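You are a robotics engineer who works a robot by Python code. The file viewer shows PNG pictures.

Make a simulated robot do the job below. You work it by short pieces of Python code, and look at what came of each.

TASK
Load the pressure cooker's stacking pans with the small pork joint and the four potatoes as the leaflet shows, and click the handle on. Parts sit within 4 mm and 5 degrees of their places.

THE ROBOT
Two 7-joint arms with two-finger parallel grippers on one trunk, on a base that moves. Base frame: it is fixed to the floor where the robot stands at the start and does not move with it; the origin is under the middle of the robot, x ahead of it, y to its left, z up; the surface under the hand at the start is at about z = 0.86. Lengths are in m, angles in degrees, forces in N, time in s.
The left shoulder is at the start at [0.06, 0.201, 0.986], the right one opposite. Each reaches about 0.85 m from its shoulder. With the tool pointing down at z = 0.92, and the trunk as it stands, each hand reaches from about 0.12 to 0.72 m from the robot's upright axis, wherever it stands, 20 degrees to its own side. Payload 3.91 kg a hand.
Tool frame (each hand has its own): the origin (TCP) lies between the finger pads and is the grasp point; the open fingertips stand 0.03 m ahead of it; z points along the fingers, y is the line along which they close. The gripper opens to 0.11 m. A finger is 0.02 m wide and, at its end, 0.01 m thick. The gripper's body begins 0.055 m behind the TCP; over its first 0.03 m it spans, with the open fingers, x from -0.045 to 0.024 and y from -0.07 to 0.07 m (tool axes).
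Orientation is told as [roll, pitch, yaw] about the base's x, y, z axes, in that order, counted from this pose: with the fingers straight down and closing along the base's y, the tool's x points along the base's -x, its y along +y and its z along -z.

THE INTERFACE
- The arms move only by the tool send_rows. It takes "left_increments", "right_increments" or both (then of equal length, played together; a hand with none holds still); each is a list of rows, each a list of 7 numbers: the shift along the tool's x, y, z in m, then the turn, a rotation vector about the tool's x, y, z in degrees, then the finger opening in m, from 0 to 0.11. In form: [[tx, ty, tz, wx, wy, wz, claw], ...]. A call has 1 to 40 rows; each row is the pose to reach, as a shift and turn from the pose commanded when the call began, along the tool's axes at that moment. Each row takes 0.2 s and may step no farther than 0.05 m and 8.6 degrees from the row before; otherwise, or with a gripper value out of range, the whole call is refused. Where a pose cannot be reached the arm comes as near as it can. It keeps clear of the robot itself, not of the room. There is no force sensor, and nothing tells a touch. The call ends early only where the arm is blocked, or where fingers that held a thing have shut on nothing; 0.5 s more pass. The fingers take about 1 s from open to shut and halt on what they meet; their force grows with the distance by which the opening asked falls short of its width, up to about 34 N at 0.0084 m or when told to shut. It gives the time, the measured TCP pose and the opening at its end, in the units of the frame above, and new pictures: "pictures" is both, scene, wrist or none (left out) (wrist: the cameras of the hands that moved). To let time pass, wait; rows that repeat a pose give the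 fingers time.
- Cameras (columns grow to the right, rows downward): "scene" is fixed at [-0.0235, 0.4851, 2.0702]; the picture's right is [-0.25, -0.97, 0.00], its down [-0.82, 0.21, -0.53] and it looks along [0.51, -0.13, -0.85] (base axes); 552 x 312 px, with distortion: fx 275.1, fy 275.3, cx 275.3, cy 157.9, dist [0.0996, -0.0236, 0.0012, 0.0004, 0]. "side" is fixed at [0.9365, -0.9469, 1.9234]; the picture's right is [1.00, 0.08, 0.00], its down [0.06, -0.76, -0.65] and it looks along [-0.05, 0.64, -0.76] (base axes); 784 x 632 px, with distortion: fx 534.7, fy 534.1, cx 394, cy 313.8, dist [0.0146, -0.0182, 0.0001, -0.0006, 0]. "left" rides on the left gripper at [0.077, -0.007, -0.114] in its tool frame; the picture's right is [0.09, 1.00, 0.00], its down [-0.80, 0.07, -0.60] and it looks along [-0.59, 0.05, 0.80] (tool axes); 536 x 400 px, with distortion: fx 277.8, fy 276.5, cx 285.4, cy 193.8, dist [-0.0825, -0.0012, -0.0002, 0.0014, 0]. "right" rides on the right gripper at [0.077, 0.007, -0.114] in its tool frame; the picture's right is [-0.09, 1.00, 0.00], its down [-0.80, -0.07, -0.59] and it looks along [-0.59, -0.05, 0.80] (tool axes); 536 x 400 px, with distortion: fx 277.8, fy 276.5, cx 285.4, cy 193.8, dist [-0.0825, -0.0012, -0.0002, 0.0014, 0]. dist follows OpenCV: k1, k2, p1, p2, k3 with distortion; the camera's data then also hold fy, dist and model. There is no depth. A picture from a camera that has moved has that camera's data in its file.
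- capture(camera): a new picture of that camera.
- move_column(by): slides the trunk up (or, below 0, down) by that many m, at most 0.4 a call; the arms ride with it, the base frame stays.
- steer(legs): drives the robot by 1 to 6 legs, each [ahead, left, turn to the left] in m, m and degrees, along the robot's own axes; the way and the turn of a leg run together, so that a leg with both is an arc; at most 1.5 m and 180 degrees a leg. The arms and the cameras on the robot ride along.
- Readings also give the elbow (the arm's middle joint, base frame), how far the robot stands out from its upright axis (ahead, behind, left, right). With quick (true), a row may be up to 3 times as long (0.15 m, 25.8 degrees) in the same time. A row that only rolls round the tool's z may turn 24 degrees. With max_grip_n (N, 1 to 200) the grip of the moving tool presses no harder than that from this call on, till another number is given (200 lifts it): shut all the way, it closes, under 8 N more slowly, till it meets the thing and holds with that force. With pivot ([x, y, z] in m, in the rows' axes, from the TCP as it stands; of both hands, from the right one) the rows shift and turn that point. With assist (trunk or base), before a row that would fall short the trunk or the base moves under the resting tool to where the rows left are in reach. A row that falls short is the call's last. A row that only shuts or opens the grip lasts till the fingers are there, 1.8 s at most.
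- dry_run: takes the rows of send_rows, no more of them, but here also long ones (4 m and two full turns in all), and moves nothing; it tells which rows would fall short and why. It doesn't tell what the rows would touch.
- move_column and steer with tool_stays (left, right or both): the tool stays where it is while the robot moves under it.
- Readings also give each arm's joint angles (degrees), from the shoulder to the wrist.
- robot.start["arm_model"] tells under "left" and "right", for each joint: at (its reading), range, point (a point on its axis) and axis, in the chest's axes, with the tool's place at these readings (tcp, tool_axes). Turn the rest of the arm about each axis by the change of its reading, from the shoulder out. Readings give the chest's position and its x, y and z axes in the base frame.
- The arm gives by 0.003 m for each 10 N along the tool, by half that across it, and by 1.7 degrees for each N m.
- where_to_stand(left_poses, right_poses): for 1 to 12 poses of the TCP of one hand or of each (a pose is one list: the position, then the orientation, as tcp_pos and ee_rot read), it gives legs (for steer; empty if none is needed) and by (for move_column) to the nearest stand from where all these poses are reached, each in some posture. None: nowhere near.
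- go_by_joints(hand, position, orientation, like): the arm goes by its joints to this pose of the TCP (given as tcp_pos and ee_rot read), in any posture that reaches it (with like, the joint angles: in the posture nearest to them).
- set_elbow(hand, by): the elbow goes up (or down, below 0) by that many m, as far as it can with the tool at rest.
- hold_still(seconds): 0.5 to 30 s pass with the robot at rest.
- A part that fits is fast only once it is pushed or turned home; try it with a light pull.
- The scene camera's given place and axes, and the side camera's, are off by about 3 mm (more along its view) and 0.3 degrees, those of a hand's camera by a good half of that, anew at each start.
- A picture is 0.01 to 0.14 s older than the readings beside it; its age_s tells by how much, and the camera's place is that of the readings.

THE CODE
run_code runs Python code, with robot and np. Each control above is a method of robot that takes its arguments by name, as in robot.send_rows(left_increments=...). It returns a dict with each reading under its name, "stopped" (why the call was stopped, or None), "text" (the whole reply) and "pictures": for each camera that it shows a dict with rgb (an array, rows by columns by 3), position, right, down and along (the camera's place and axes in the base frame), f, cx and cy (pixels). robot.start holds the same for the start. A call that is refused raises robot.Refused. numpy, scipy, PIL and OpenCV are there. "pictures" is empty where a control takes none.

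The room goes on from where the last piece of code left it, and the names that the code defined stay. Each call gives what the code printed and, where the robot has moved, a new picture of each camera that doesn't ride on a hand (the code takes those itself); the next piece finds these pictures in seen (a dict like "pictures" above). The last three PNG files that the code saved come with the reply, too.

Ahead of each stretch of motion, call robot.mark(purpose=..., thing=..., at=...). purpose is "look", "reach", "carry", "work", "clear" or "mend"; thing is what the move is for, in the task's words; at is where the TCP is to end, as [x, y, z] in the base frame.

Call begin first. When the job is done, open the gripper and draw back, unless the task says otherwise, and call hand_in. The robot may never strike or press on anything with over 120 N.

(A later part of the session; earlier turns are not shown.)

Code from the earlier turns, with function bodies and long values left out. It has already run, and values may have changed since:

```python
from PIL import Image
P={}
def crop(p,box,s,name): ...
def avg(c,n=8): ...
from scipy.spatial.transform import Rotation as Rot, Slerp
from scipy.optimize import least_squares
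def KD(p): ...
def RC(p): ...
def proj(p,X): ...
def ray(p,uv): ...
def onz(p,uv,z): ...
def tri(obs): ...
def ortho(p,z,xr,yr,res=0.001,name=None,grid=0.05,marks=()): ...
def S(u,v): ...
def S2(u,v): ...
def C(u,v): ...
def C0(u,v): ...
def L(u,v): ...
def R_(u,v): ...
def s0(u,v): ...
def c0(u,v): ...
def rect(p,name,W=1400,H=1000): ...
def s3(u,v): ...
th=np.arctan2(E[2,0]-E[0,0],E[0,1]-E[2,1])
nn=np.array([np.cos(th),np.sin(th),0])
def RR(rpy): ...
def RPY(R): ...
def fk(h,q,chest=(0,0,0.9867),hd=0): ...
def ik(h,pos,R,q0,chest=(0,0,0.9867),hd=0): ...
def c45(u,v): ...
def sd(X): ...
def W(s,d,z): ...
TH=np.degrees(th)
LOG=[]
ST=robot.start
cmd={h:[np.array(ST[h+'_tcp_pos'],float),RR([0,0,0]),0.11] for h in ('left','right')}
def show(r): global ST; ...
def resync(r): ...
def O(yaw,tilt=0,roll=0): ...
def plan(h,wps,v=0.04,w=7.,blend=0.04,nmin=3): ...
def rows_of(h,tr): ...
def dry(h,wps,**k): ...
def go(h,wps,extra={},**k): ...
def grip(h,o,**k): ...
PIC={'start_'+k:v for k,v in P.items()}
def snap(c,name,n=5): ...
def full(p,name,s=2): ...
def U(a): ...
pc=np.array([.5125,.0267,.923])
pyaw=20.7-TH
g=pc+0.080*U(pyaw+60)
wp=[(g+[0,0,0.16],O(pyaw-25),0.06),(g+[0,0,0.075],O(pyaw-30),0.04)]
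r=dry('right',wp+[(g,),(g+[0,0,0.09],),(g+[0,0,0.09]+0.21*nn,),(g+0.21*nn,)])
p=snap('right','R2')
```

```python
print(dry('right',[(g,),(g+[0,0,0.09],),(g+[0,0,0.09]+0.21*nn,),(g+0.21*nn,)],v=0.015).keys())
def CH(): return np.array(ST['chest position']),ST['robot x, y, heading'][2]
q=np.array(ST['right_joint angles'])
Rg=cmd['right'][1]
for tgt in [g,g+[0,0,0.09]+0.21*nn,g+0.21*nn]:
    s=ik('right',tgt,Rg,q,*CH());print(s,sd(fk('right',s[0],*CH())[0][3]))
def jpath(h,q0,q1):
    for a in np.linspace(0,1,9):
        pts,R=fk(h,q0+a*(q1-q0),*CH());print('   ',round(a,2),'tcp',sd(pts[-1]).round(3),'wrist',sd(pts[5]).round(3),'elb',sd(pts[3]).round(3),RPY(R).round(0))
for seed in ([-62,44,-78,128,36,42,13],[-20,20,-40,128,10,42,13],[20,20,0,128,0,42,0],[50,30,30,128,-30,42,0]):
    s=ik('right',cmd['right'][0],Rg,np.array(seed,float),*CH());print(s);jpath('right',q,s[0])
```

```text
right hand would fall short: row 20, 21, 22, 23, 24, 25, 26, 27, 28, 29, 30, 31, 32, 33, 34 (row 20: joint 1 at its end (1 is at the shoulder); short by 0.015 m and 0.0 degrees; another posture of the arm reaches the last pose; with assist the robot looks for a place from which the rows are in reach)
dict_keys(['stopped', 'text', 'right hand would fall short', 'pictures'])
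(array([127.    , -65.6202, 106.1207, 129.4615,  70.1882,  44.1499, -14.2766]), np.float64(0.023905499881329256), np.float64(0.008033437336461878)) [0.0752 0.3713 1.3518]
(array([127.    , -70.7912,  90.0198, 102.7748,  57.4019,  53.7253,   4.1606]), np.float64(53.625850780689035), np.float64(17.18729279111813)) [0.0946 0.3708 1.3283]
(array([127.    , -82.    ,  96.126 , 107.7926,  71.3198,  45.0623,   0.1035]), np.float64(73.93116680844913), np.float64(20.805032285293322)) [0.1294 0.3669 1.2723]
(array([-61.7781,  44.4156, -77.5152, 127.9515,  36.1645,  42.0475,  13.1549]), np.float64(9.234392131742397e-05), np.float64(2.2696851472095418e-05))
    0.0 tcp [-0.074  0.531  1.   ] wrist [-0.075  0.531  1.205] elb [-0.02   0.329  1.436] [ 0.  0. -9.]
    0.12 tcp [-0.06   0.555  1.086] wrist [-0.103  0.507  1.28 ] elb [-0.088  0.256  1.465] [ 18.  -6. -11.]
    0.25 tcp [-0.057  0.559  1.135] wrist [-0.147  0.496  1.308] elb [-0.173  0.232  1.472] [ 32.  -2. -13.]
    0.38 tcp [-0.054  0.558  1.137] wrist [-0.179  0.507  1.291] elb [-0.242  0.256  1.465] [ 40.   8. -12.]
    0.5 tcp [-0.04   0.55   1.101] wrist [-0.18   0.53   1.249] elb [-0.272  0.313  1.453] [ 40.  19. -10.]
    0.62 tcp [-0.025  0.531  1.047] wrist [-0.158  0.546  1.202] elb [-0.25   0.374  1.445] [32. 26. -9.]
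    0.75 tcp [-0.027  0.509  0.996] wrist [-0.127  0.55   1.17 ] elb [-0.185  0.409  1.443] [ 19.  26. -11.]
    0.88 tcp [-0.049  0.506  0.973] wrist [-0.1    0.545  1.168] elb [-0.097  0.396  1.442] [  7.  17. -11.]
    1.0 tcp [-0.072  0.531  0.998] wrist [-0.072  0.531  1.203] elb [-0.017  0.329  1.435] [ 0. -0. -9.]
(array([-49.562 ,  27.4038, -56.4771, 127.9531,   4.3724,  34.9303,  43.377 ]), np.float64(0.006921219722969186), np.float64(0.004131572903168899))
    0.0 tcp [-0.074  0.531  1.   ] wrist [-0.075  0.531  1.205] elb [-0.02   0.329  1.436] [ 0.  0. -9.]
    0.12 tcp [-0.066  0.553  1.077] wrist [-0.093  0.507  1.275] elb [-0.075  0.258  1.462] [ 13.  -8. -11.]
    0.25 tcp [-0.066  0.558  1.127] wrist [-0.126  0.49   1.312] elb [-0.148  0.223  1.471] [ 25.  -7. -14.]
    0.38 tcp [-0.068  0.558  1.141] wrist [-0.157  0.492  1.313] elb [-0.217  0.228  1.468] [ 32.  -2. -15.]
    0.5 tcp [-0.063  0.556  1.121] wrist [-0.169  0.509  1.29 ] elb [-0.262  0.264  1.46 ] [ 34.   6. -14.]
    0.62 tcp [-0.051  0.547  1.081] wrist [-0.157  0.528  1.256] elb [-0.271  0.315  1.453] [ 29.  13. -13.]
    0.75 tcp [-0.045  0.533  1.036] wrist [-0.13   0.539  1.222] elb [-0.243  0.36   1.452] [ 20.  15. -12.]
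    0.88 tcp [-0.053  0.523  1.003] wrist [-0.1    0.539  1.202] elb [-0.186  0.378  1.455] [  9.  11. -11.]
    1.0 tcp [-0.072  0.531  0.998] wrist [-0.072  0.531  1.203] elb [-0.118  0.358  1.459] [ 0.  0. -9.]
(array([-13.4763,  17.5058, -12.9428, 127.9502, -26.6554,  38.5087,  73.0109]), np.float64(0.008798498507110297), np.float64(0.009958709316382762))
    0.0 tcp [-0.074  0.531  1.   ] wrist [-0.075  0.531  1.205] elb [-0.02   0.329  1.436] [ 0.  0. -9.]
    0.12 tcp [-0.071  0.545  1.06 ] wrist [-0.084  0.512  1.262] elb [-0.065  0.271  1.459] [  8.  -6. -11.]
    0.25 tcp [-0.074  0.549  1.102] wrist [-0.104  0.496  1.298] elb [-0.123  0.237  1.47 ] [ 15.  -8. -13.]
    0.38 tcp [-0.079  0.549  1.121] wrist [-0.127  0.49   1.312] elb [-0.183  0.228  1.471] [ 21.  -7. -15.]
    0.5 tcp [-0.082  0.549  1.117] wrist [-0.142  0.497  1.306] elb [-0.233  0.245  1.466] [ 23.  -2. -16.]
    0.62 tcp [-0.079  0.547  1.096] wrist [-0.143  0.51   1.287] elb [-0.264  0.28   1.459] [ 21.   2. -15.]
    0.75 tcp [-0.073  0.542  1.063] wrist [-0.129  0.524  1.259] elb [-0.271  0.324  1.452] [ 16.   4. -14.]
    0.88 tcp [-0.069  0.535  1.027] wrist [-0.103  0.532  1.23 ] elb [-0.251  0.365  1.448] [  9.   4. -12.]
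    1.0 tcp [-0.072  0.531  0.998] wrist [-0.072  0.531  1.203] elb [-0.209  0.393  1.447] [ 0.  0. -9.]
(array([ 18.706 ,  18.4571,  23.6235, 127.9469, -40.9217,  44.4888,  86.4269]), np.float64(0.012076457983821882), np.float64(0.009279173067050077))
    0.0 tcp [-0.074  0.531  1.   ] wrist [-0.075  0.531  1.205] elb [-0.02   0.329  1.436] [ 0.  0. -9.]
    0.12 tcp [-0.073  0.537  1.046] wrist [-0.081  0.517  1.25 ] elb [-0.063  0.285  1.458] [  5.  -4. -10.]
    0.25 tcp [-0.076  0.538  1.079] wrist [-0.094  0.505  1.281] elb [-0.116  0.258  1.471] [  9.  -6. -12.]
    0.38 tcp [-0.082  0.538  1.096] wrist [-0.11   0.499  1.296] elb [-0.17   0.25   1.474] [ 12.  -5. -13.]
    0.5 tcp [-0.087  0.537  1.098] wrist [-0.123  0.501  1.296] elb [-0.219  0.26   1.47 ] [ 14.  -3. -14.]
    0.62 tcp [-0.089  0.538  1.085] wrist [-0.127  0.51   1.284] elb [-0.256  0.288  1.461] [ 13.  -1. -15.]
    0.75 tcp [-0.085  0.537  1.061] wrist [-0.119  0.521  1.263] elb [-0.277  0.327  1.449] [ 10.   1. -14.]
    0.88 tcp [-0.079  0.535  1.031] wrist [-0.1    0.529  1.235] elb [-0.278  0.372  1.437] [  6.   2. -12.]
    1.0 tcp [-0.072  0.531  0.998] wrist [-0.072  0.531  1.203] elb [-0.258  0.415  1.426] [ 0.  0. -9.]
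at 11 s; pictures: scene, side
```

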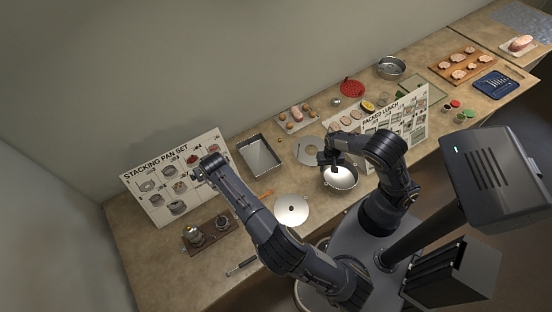

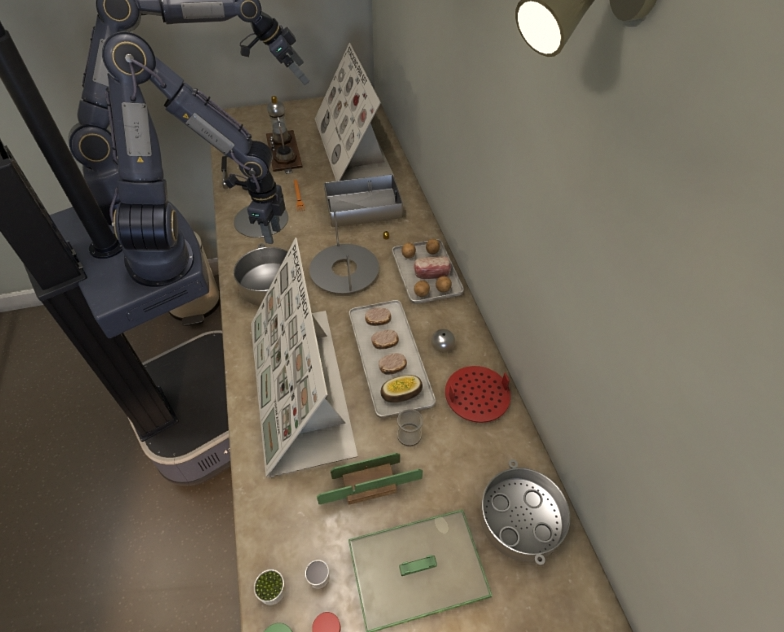

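```python
from scipy.ndimage import map_coordinates,gaussian_filter1d
def samp(p,X):
    uv=proj(p,X);im=p['rgb'].astype(float)
    return np.stack([map_coordinates(im[...,k],[uv[...,1],uv[...,0]],order=3,mode='nearest') for k in range(3)],-1)
def fitcirc(p,c,r,band=0.003,ang=None,it=2,sign=0,fixr=False):
    c=np.array(c,float);a=np.radians((np.arange(0,360,6.) if ang is None else np.array(ang,float))+TH)
    D=np.c_[np.cos(a),np.sin(a),0*a]
    for _ in range(it):
        rs=np.linspace(r-band,r+band,61)
        I=samp(p,c+D[:,None]*rs[None,:,None]);G=gaussian_filter1d(I,1.5,axis=1,order=1,mode='nearest')
        G=np.linalg.norm(G,axis=2) if sign==0 else sign*G.sum(2)
        k=G.argmax(1);ok=(k>1)&(k<59)&(G.max(1)>0.25*np.median(G.max(1)));Q=(c+D*rs[k][:,None])[ok]
        f=least_squares(lambda x:np.linalg.norm(Q[:,:2]-x[:2],axis=1)-(r if fixr else x[2]),[c[0],c[1],r],loss='cauchy',f_scale=0.0003)
        c[:2]=f.x[:2];r=r if fixr else f.x[2]
    return c,r,np.median(abs(f.fun)),ok.sum()
def tiles(items,name,half=0.02,res=0.000125,cols=4):
    ims=[ortho(p,c[2],(c[0]-half,c[0]+half),(c[1]-half,c[1]+half),res,None,0,[(c[0],c[1],r),(c[0],c[1])]) for p,c,r in items]
    w=ims[0].width;rows=(len(ims)+cols-1)//cols
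    Wd=Image.new('RGB',(w*min(cols,len(ims)),w*rows))
    for i,m in enumerate(ims): Wd.paste(m,((i%cols)*w,(i//cols)*w))
    Wd.save(name)
OBS={}
items=[]
for n,c0_,ks in [('panL',[.4805,.1113,.923],['R1','R2','L1','C1']),('panR',[.5446,-.058,.923],['start_right','R2','C1']),('lidR',[.4636,.2093,.8625],['start_right','start_left','R1','L1','C1']),('lidL',[.3872,.3761,.8625],['start_left','R1','L1','C1'])]:
    OBS[n]={}
    for k in ks:
        c,r,e,m=fitcirc(PIC[k],c0_,0.009,0.0028,it=3,sign=-1);print(n,k,sd(c),round(r,4),round(e,5),m);items.append((PIC[k],c,r));OBS[n][k]=proj(PIC[k],c)
    X,e=tri([(PIC[k],OBS[n][k]) for k in ks]);print('   ',sd(X),e)
tiles(items,'a.png')
print(fitcirc(PIC['R2'],pc,0.081,0.003,ang=np.arange(60,330,5)))
ortho(PIC['R2'],0.923,(0.41,0.62),(-0.08,0.14),0.0002,'b.png',0.02,[(pc[0],pc[1],0.081)])
```

```text
panL R1 [-0.0497  0.4946  0.923 ] 0.0101 0.0004 60
panL R2 [-0.0502  0.4934  0.923 ] 0.0092 9e-05 60
panL L1 [-0.0552  0.4949  0.923 ] 0.0103 0.00036 56
panL C1 [-0.0521  0.491   0.923 ] 0.0103 0.00057 60
    [-0.0494  0.492   0.9283] [array([-0.8, -1.5]), array([-0.4, -1.2]), array([0.5, 0.1]), array([-0.4, -0.4])]
panR start_right [-0.2337  0.4969  0.923 ] 0.0094 0.0002 60
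panR R2 [-0.2315  0.4972  0.923 ] 0.009 0.0002 55
panR C1 [-0.2325  0.4946  0.923 ] 0.0095 0.00038 60
    [-0.234   0.4969  0.9211] [array([-0.1, -0.7]), array([-0.9, -0.3]), array([-0.2, -0.3])]
lidR start_right [0.0478 0.5078 0.8625] 0.0079 0.00036 35
lidR start_left [0.0454 0.508  0.8625] 0.009 0.00028 60
lidR R1 [0.0498 0.5091 0.8625] 0.0097 0.00023 52
lidR L1 [0.0463 0.5107 0.8625] 0.0089 0.00028 59
lidR C1 [0.0482 0.5062 0.8625] 0.0086 0.00019 60
    [0.048  0.5077 0.8643] [array([0.7, 0.3]), array([ 1.1, -0. ]), array([-0.9, -1. ]), array([ 0.4, -0.9]), array([-0.1, -0.4])]
lidL start_left [0.2288 0.4911 0.8625] 0.0088 0.00042 60
lidL R1 [0.2308 0.4922 0.8625] 0.0095 0.00046 60
lidL L1 [0.2287 0.4933 0.8625] 0.0089 0.00028 51
lidL C1 [0.2296 0.4893 0.8625] 0.0092 0.00019 49
    [0.2296 0.4907 0.8648] [array([0.6, 0.2]), array([-0.1, -0.7]), array([ 0.3, -0.6]), array([-0.2, -0.4])]
(array([0.514 , 0.0298, 0.923 ]), np.float64(0.08168915397683958), np.float64(0.00022897890606941862), np.int64(53))
at 11 s; pictures: a.png, b.png
```

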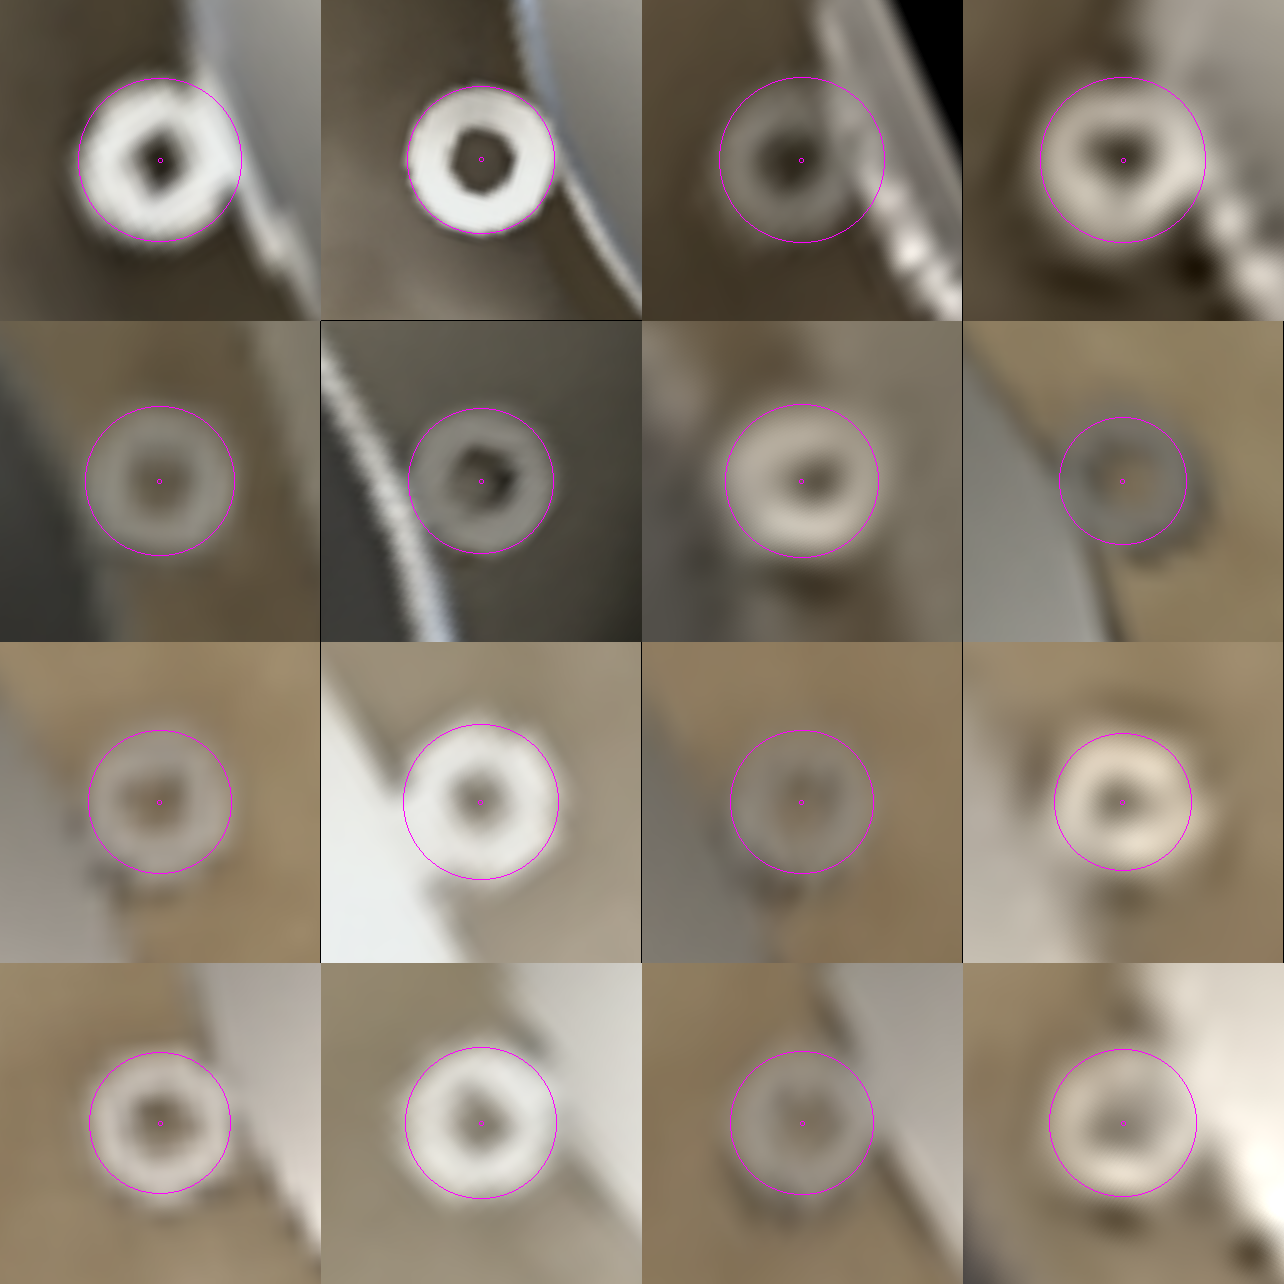

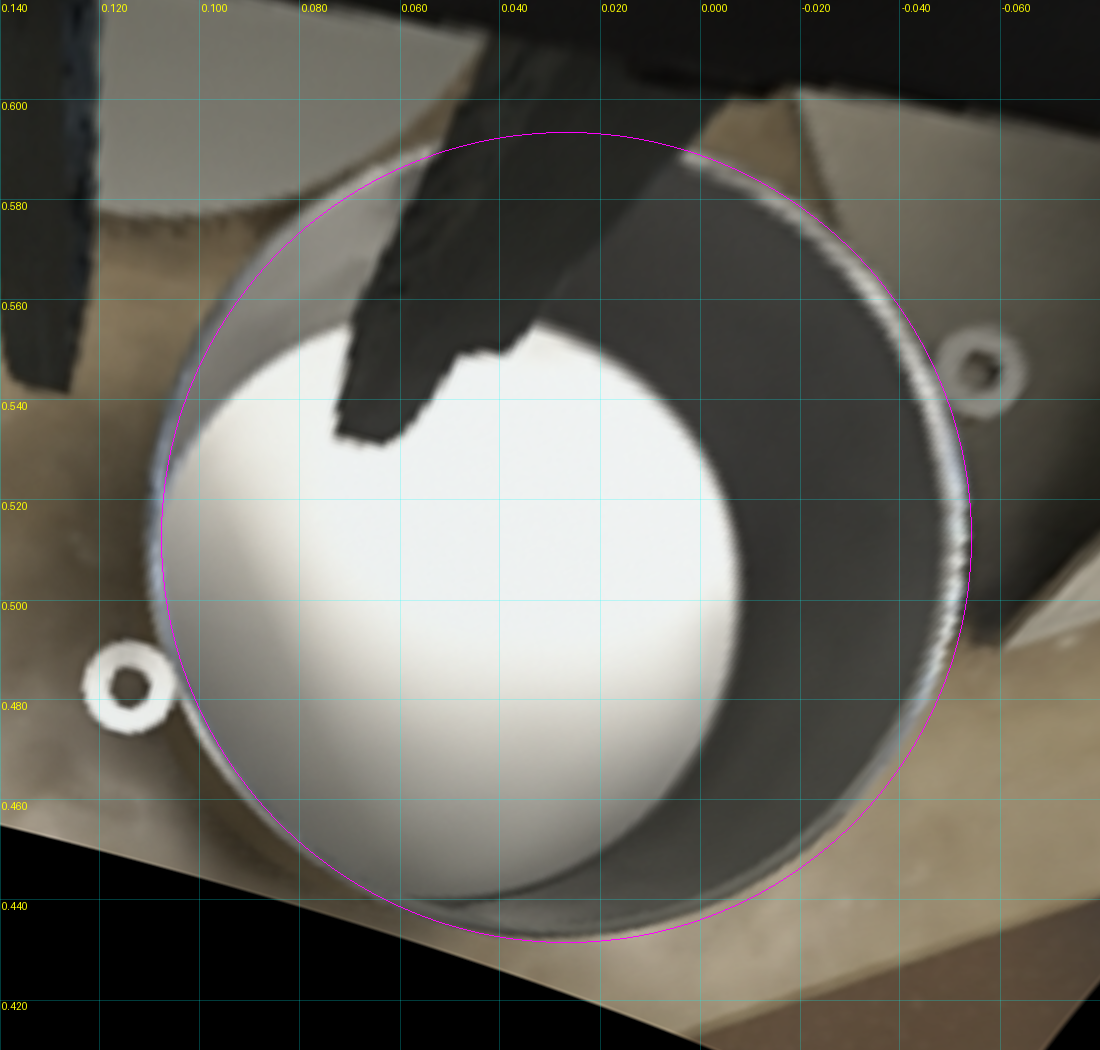

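```python
pc=W(-0.1412,0.4945,0.923);pyaw=1.3
g=pc+0.0805*U(pyaw+60);Rg=O(pyaw-30)
robot.mark(purpose='reach',thing='lower stacking pan',at=g.tolist())
tg=g+[0,0,0.07]
r=robot.go_by_joints(hand='right',position=tg.tolist(),orientation=RPY(Rg).tolist(),like=[-18,18,-18,128,-23,38,70])
cmd['right'][:2]=[tg,Rg];show(r)
p=snap('right','R3');full(p,'a.png',2.5)
dry('right',[(g,),(g+[0,0,0.09],),(g+[0,0,0.09]+0.21*nn,),(g+0.21*nn,)])
for n,c0_ in [('panL',W(-.05,.4935,.923)),('panR',W(-.2315,.497,.923))]:
    c,r_,e,m=fitcirc(p,c0_,0.009,0.0028,it=3,sign=-1);print(n,sd(c),r_,e,m);OBS[n]['R3']=proj(p,c)
q=p;print(q['read'][1].T@(q['position']-q['read'][0]),q['cmd'][1].T@(q['position']-q['cmd'][0]),Rot.from_matrix(RC(q)@q['cmd'][1]).as_rotvec(degrees=True))
def toolcam(h):
    ks=[k for k in PIC if PIC[k].get('cam')==h]
    Rm=Rot.from_matrix([RC(PIC[k])@PIC[k]['read'][1] for k in ks]).mean().as_matrix()
    t=dict(PIC[ks[0]]);t.update(position=np.array([.077,.007 if h=='right' else -.007,-.114]),right=Rm[0],down=Rm[1],along=Rm[2]);return t
tc=toolcam('right')
print(onz(tc,(np.array([(618,358),(798,341)])+.5)/2.5-.5,0.03), onz(tc,(np.array([(375,296),(762,265)])+.5)/2-.5,0.03))
print(onz(tc,(np.array([(290,633),(462,624),(925,597),(1119,583)])+.5)/2.5-.5,-0.063))
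```

```text
stopped None t 16.1 chest [0.1305, 0.0464, 1.1356] base [0.1296, 0.0484, 41.1]
  left sd [0.3883 0.6921 1.2012] [0.4, -32.9, 19.0] open 0.11 err mm [ 2.5 -0.9  1.2] q [-3.8, 35.6, 11.3, 65.0, -23.0, 52.5, -6.4] elb [0.357 0.269 1.399]
  right sd [-0.0706  0.5331  0.9936] [-0.1, 0.0, -9.6] open 0.0389 err mm [-0.1 -0.1  0.6] q [-18.3, 18.9, -18.6, 127.7, -24.1, 37.0, 71.1] elb [-0.199  0.394  1.447]
every row is in reach
panL [-0.046   0.4941  0.923 ] 0.008974174942982421 0.0010893418827244115 46
panR [-0.2261  0.4994  0.923 ] 0.011018832811115086 0.0006847151129326604 49
[ 0.0767  0.0061 -0.1143] [ 0.0768  0.0063 -0.1149] [ 27.5166  30.2182 -91.5713]
[[ 0.0093 -0.0211  0.03  ]
 [ 0.0098  0.0198  0.03  ]] [[ 0.0096 -0.0563  0.03  ]
 [ 0.0093  0.0545  0.03  ]]
[[ 0.023  -0.0463 -0.063 ]
 [ 0.0232 -0.0255 -0.063 ]
 [ 0.023   0.0243 -0.063 ]
 [ 0.0229  0.045  -0.063 ]]
at 16 s; pictures: scene, side, a.png
```

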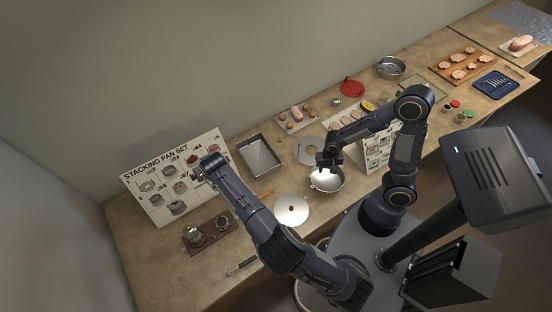

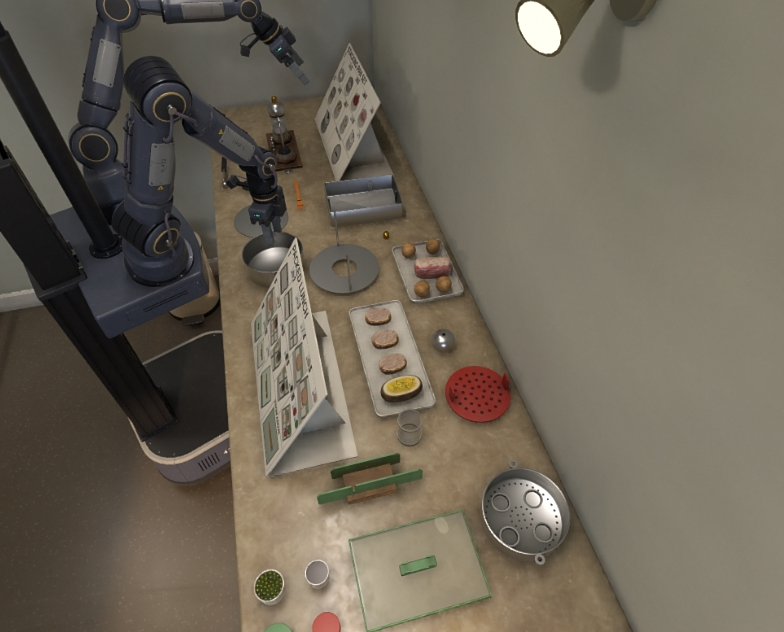

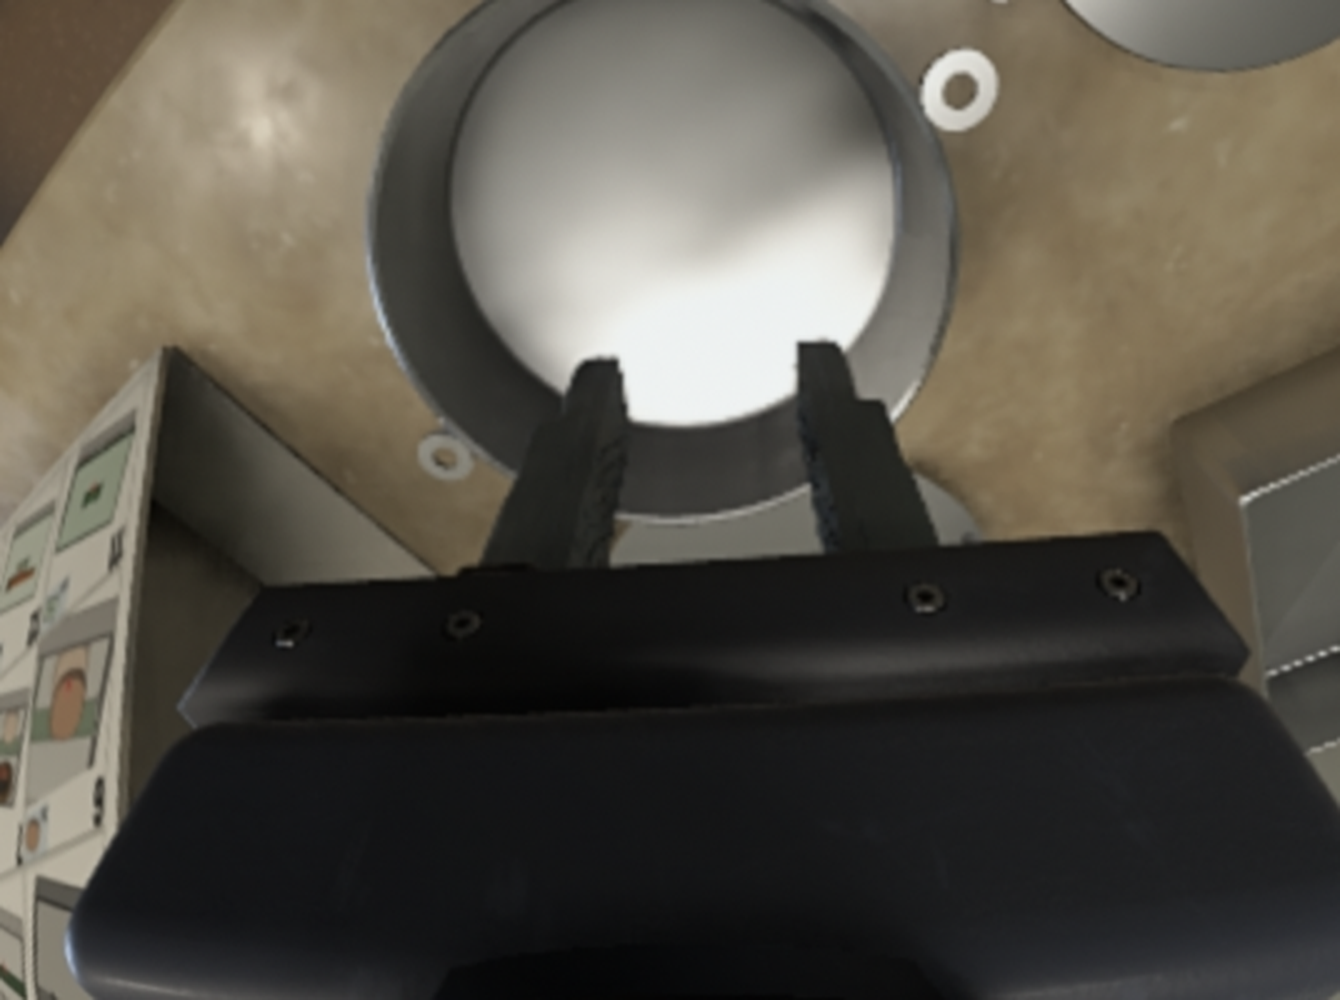

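```python
print(r['text'])
snap('side','S3');snap('scene','C3')
def diff(a,b,box,s,name):
    A=a['rgb'].astype(int);B=b['rgb'].astype(int)
    D=np.clip(128+2*(B-A),0,255).astype(np.uint8);crop(D,box,s,name)
diff(PIC['S1'],PIC['S3'],(200,120,520,480),3,'a.png')
diff(PIC['C1'],PIC['C3'],(200,60,460,290),4,'b.png')
p=PIC['R3'];E_={}
for n,uv in [('L',(960,90)),('R',(446,457))]:
    c0_=onz(p,(np.array(uv)+.5)/2.5-.5,0.923)
    c,r_,e,m=fitcirc(p,c0_,0.009,0.002,it=3,sign=-1);print(n,sd(c),r_,e,m);E_[n]=c
def yawof(L_,R_): v=sd(L_-R_);return np.degrees(np.arctan2(-v[1],v[0]))
print(sd((E_['L']+E_['R'])/2),np.linalg.norm(E_['L']-E_['R']),yawof(E_['L'],E_['R']))
del OBS['panL']['R3'],OBS['panR']['R3']
```

```text
clock: 16.1
left_tcp_pos: [0.5267, 0.5936, 1.2012]
left_ee_rot: [0.4, -32.9, 19.0]
left_opening: 0.11
left_joint angles: [-3.8, 35.6, 11.3, 65.0, -23.0, 52.5, -6.4]
left_elbow: [0.1368, 0.4253, 1.3991]
right_tcp_pos: [0.5268, 0.1079, 0.9936]
right_ee_rot: [-0.1, 0.0, -9.6]
right_opening: 0.0389
right_joint angles: [-18.3, 18.9, -18.6, 127.7, -24.1, 37.0, 71.1]
right_elbow: [0.4376, -0.0584, 1.4466]
trunk travel left (down, up): [-0.58, 0.01]
robot x, y, heading: [0.1296, 0.0484, 41.1]
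stands out: [0.707, 0.287, 0.356, 0.339]
chest position: [0.1305, 0.0464, 1.1356]
chest axes: [[0.7539, 0.657, -0.0019], [-0.657, 0.7539, 0.0001], [0.0015, 0.0012, 1.0]]
L [0.0098 0.5167 0.923 ] 0.009079884429451979 6.814067938088527e-05 60
R [-0.1715  0.5239  0.923 ] 0.008972865691892914 0.0001669394100925958 60
[-0.0808  0.5203  0.923 ] 0.18139020127379527 2.286949317076419
at 16 s; pictures: a.png, b.png
```

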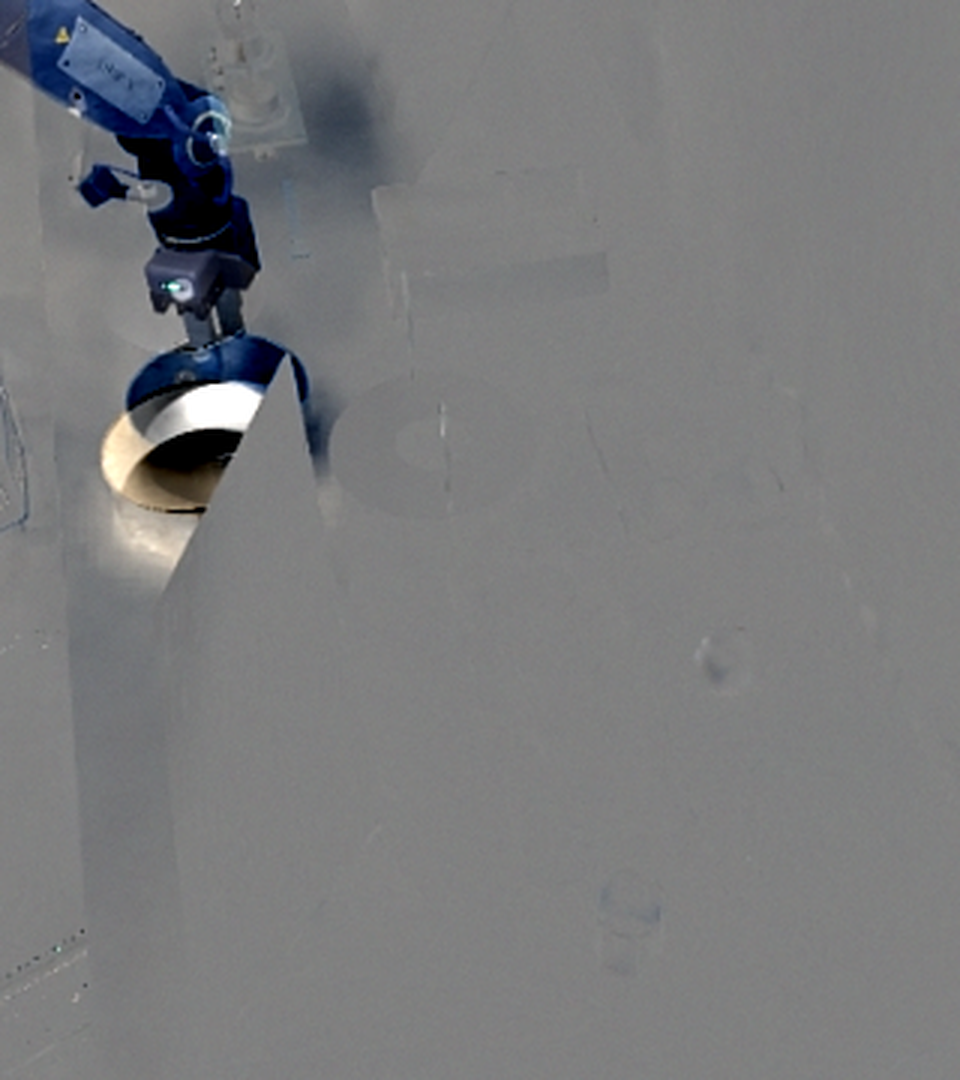

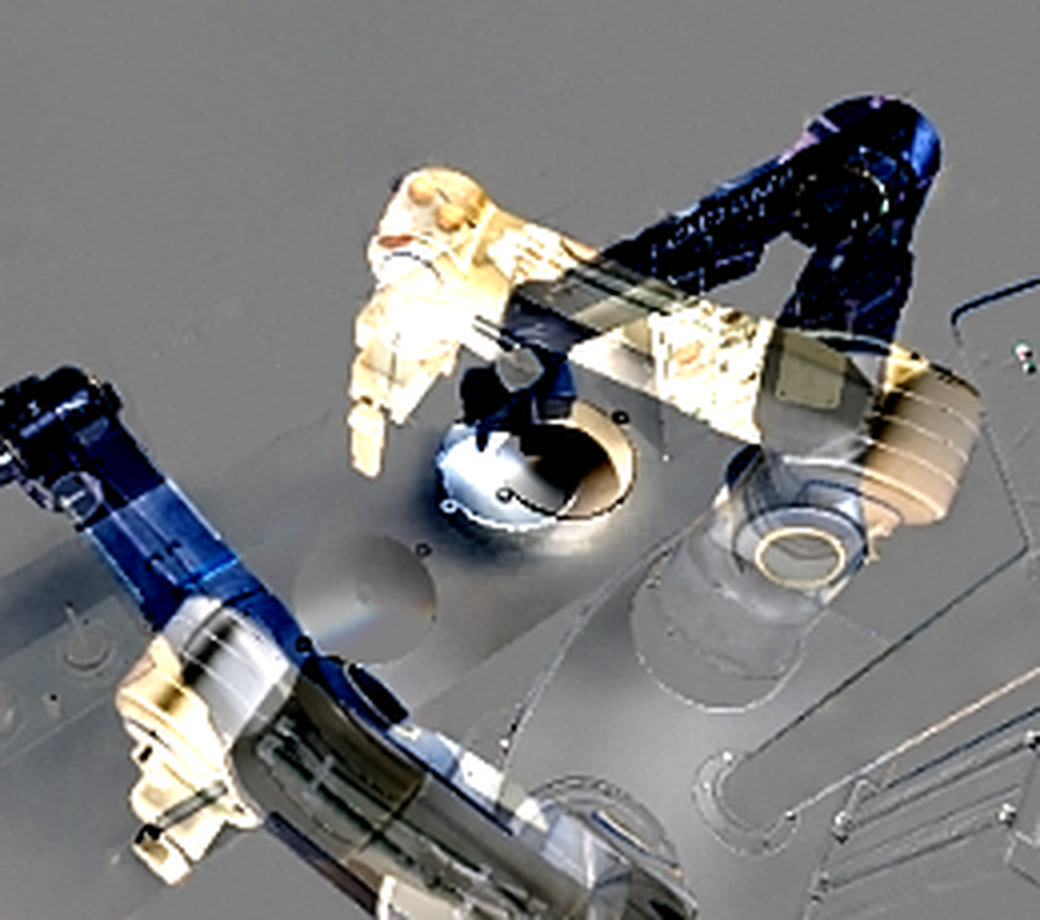

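```python
pc=W(-0.0806,0.5203,0.923);pyaw=2.3
g=pc+0.0810*U(pyaw+60)+[0,0,0.002];Rg=O(pyaw-30)
robot.mark(purpose='reach',thing='lower stacking pan',at=g.tolist())
go('right',[(g+[0,0,0.062],Rg),(g,)],v=0.02,blend=0.015)
p=snap('right','R4');full(p,'a.png',2)
def ears(p,cL,cR,nm=None,band=0.002,angL=None,angR=None):
    o=[]
    for c0_,ang in ((cL,angL),(cR,angR)):
        c,r_,e,m=fitcirc(p,c0_,0.009,band,it=4,sign=-1,ang=ang);print('  ear',sd(c),round(r_,4),round(e,5),m);o.append(c)
    print('  centre',sd((o[0]+o[1])/2),'span',np.linalg.norm(o[0]-o[1]),'yaw',yawof(*o))
    if nm: tiles([(p,c,0.009) for c in o],nm)
    return o
e4=ears(p,E_['L'],E_['R'],'b.png')
print([cmd['right'][1].T@(c-cmd['right'][0]) for c in e4+[(e4[0]+e4[1])/2]])
```

```text
stopped None t 18.4 chest [0.1306, 0.0468, 1.1356] base [0.1296, 0.0484, 41.1]
  left sd [0.3885 0.6921 1.2012] [0.4, -32.9, 19.0] open 0.11 err mm [ 2.4 -0.7  1.2] q [-3.8, 35.5, 11.3, 65.1, -23.0, 52.5, -6.4] elb [0.359 0.269 1.401]
  right sd [-0.0082  0.559   0.9252] [-0.1, 0.1, -8.6] open 0.0389 err mm [0.7 1.  0.2] q [-19.1, 38.3, -16.6, 119.7, -21.8, 26.9, 75.2] elb [-0.115  0.46   1.41 ]
  ear [0.0106 0.517  0.923 ] 0.009 7e-05 60
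  ear [-0.1701  0.5245  0.923 ] 0.0092 0.00029 44
  centre [-0.0798  0.5208  0.923 ] span 0.1809343449905686 yaw 2.3565480044210987
[array([ 0.0453, -0.0017,  0.002 ]), array([-0.0453, -0.1583,  0.002 ]), array([-0.   , -0.08 ,  0.002])]
at 18 s; pictures: scene, side, a.png, b.png
```

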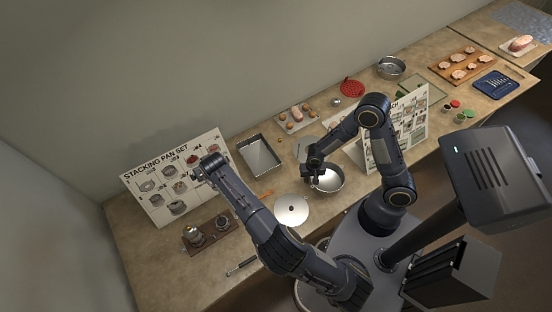

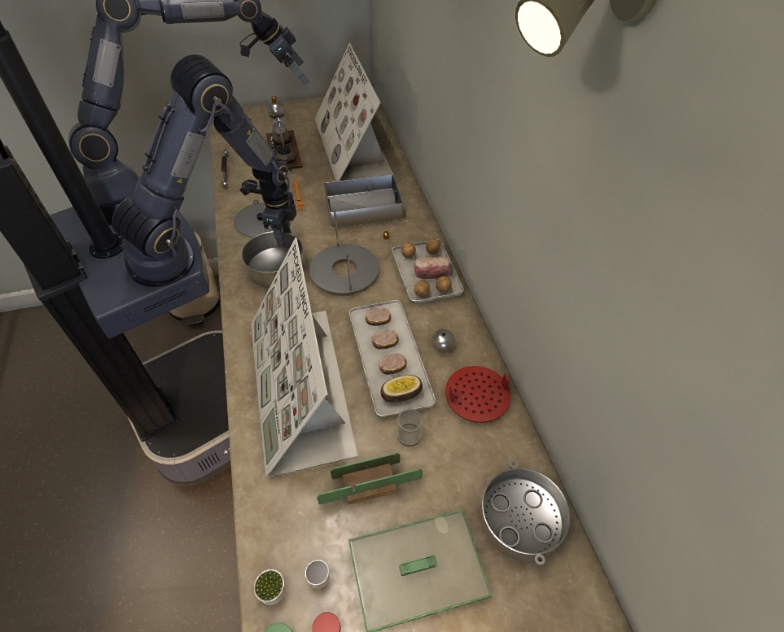

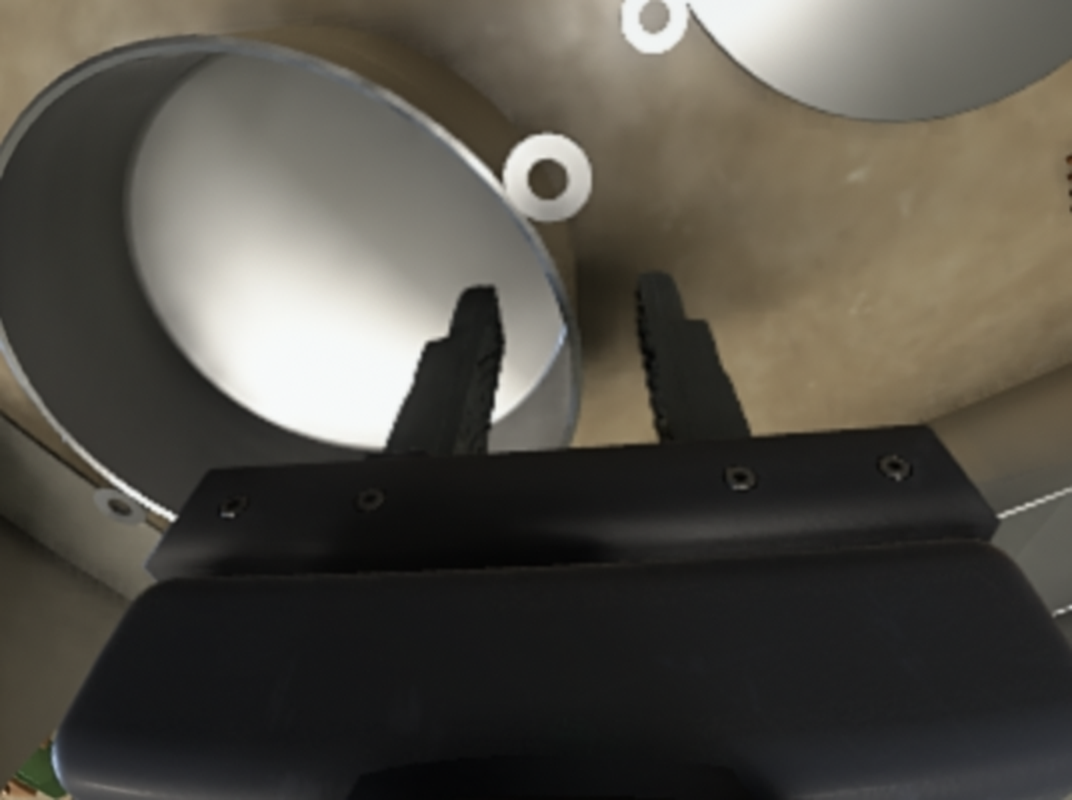

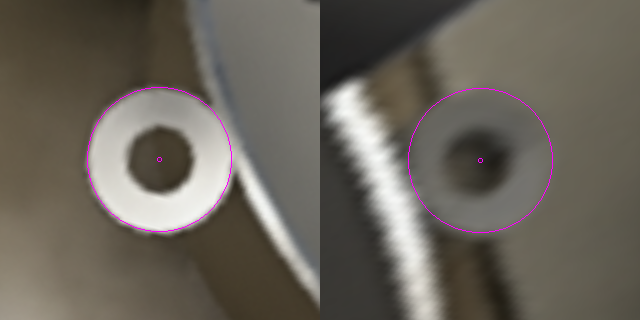

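```python
grip('right',0.0)
p=snap('right','R5');full(p,'a.png',2)
e5=ears(p,*e4)
rc=W(-0.1368,0.7032,0.0);ryaw=-0.4
g2=rc+0.0805*U(ryaw+60);R2_=O(ryaw-30)
if np.linalg.norm(e5[1]-e4[1])<0.003 and np.linalg.norm(e5[0]-e4[0])<0.003:
    robot.mark(purpose='carry',thing='lower stacking pan',at=(g2+[0,0,0.935]).tolist())
    go('right',[(g+[0,0,0.045],),(g2-0.13*nn+[0,0,1.025],R2_),(g2+[0,0,1.018],)],v=0.025,blend=0.03)
    p=snap('right','R6');full(p,'b.png',2.5)
    crop(snap('side','S6'),(290,170,400,300),8,'c.png');snap('scene','C6')
```

```text
stopped None t 19.4 chest [0.1307, 0.0468, 1.1355] base [0.1296, 0.0484, 41.1]
  left sd [0.3886 0.6922 1.201 ] [0.3, -32.9, 19.0] open 0.11 err mm [ 2.5 -0.6  1. ] q [-3.8, 35.5, 11.3, 65.1, -23.0, 52.5, -6.4] elb [0.359 0.269 1.401]
  right sd [-0.0082  0.5589  0.9247] [-0.1, 0.1, -8.5] open 0.0027 err mm [ 0.7  0.9 -0.3] q [-19.0, 38.3, -16.6, 119.7, -21.8, 26.8, 75.1] elb [-0.115  0.46   1.41 ]
  ear [0.0103 0.5164 0.923 ] 0.009 7e-05 60
  ear [-0.1705  0.5212  0.923 ] 0.0087 0.00037 47
  centre [-0.0801  0.5188  0.923 ] span 0.18092145437176452 yaw 1.516562442600508
at 19 s; pictures: scene, side, a.png
```

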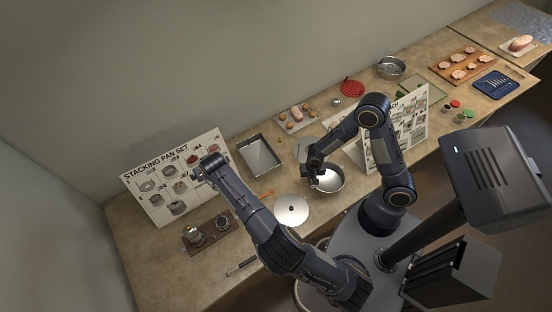

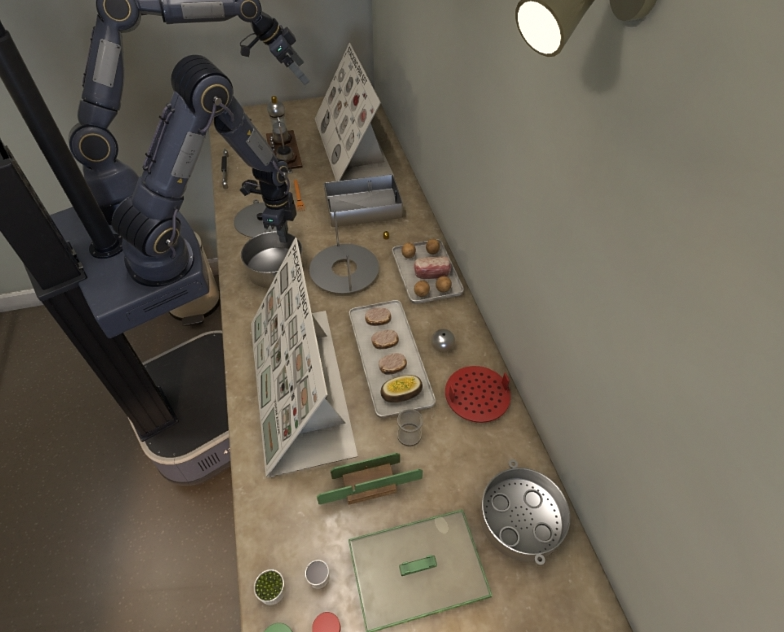

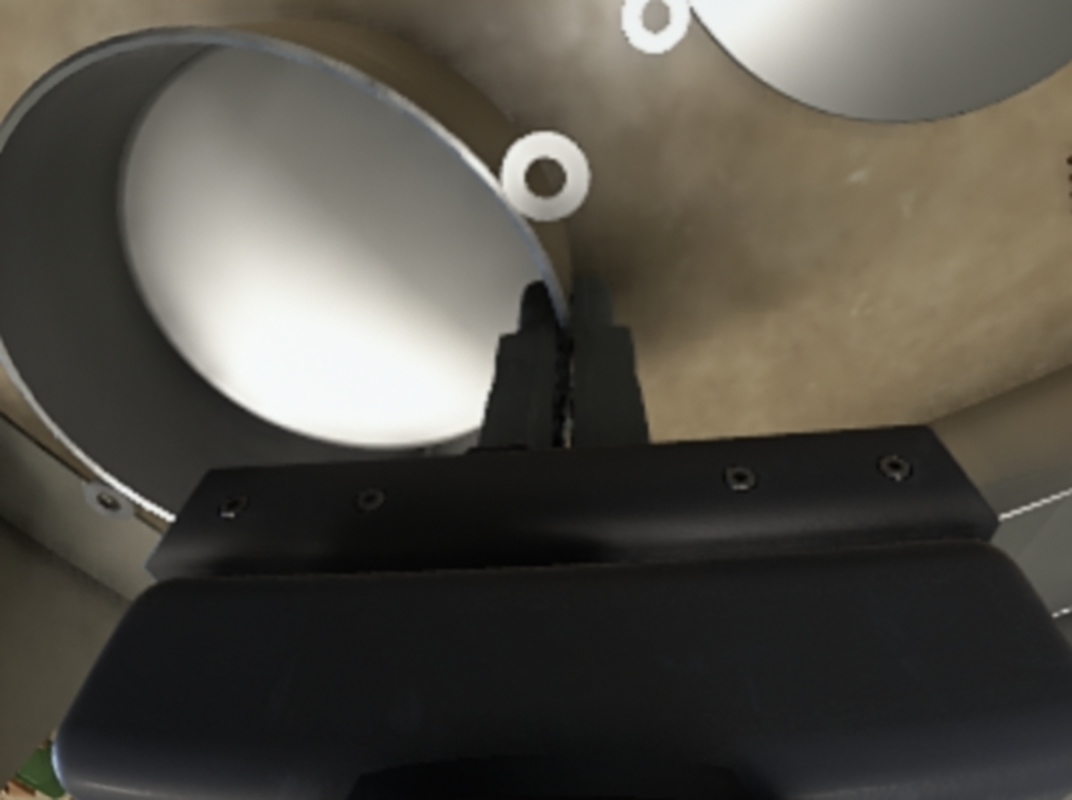

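```python
def RZ(a): return Rot.from_euler('z',a,degrees=True).as_matrix()
def retarget(h,eL,eR,c,yaw,z):
    m=(eL+eR)/2;Rz=RZ(yaw-yawof(eL,eR))
    p=c+Rz@(cmd[h][0]-m);p[2]=z;return p,Rz@cmd[h][1]
g2,R2_=retarget('right',e5[0],e5[1],rc,ryaw,1.023)
robot.mark(purpose='carry',thing='lower stacking pan',at=[g2[0],g2[1],0.935])
go('right',[(g+[0,0,0.05],),(g2-0.13*nn+[0,0,0.003],R2_),(g2,)],v=0.025,blend=0.03)
p=snap('right','R6');full(p,'b.png',2.5)
crop(snap('side','S6'),(290,170,400,300),8,'c.png');crop(snap('scene','C6'),(280,110,350,180),12,'a.png')
```

```text
stopped None t 22.6 chest [0.1308, 0.0458, 1.136] base [0.1296, 0.0484, 41.1]
  left sd [0.3882 0.6922 1.2012] [0.4, -32.8, 18.9] open 0.11 err mm [ 2.7 -1.   1.2] q [-3.8, 35.4, 11.3, 65.2, -23.0, 52.5, -6.4] elb [0.359 0.269 1.401]
  right sd [-0.0681  0.7448  1.0224] [0.4, 0.0, -10.5] open 0.0027 err mm [ 0.4 -1.1 -0.6] q [-3.1, 37.9, -14.5, 81.6, -12.5, 58.7, 49.6] elb [-0.161  0.488  1.387]
at 23 s; pictures: scene, side, b.png, c.png, a.png
```

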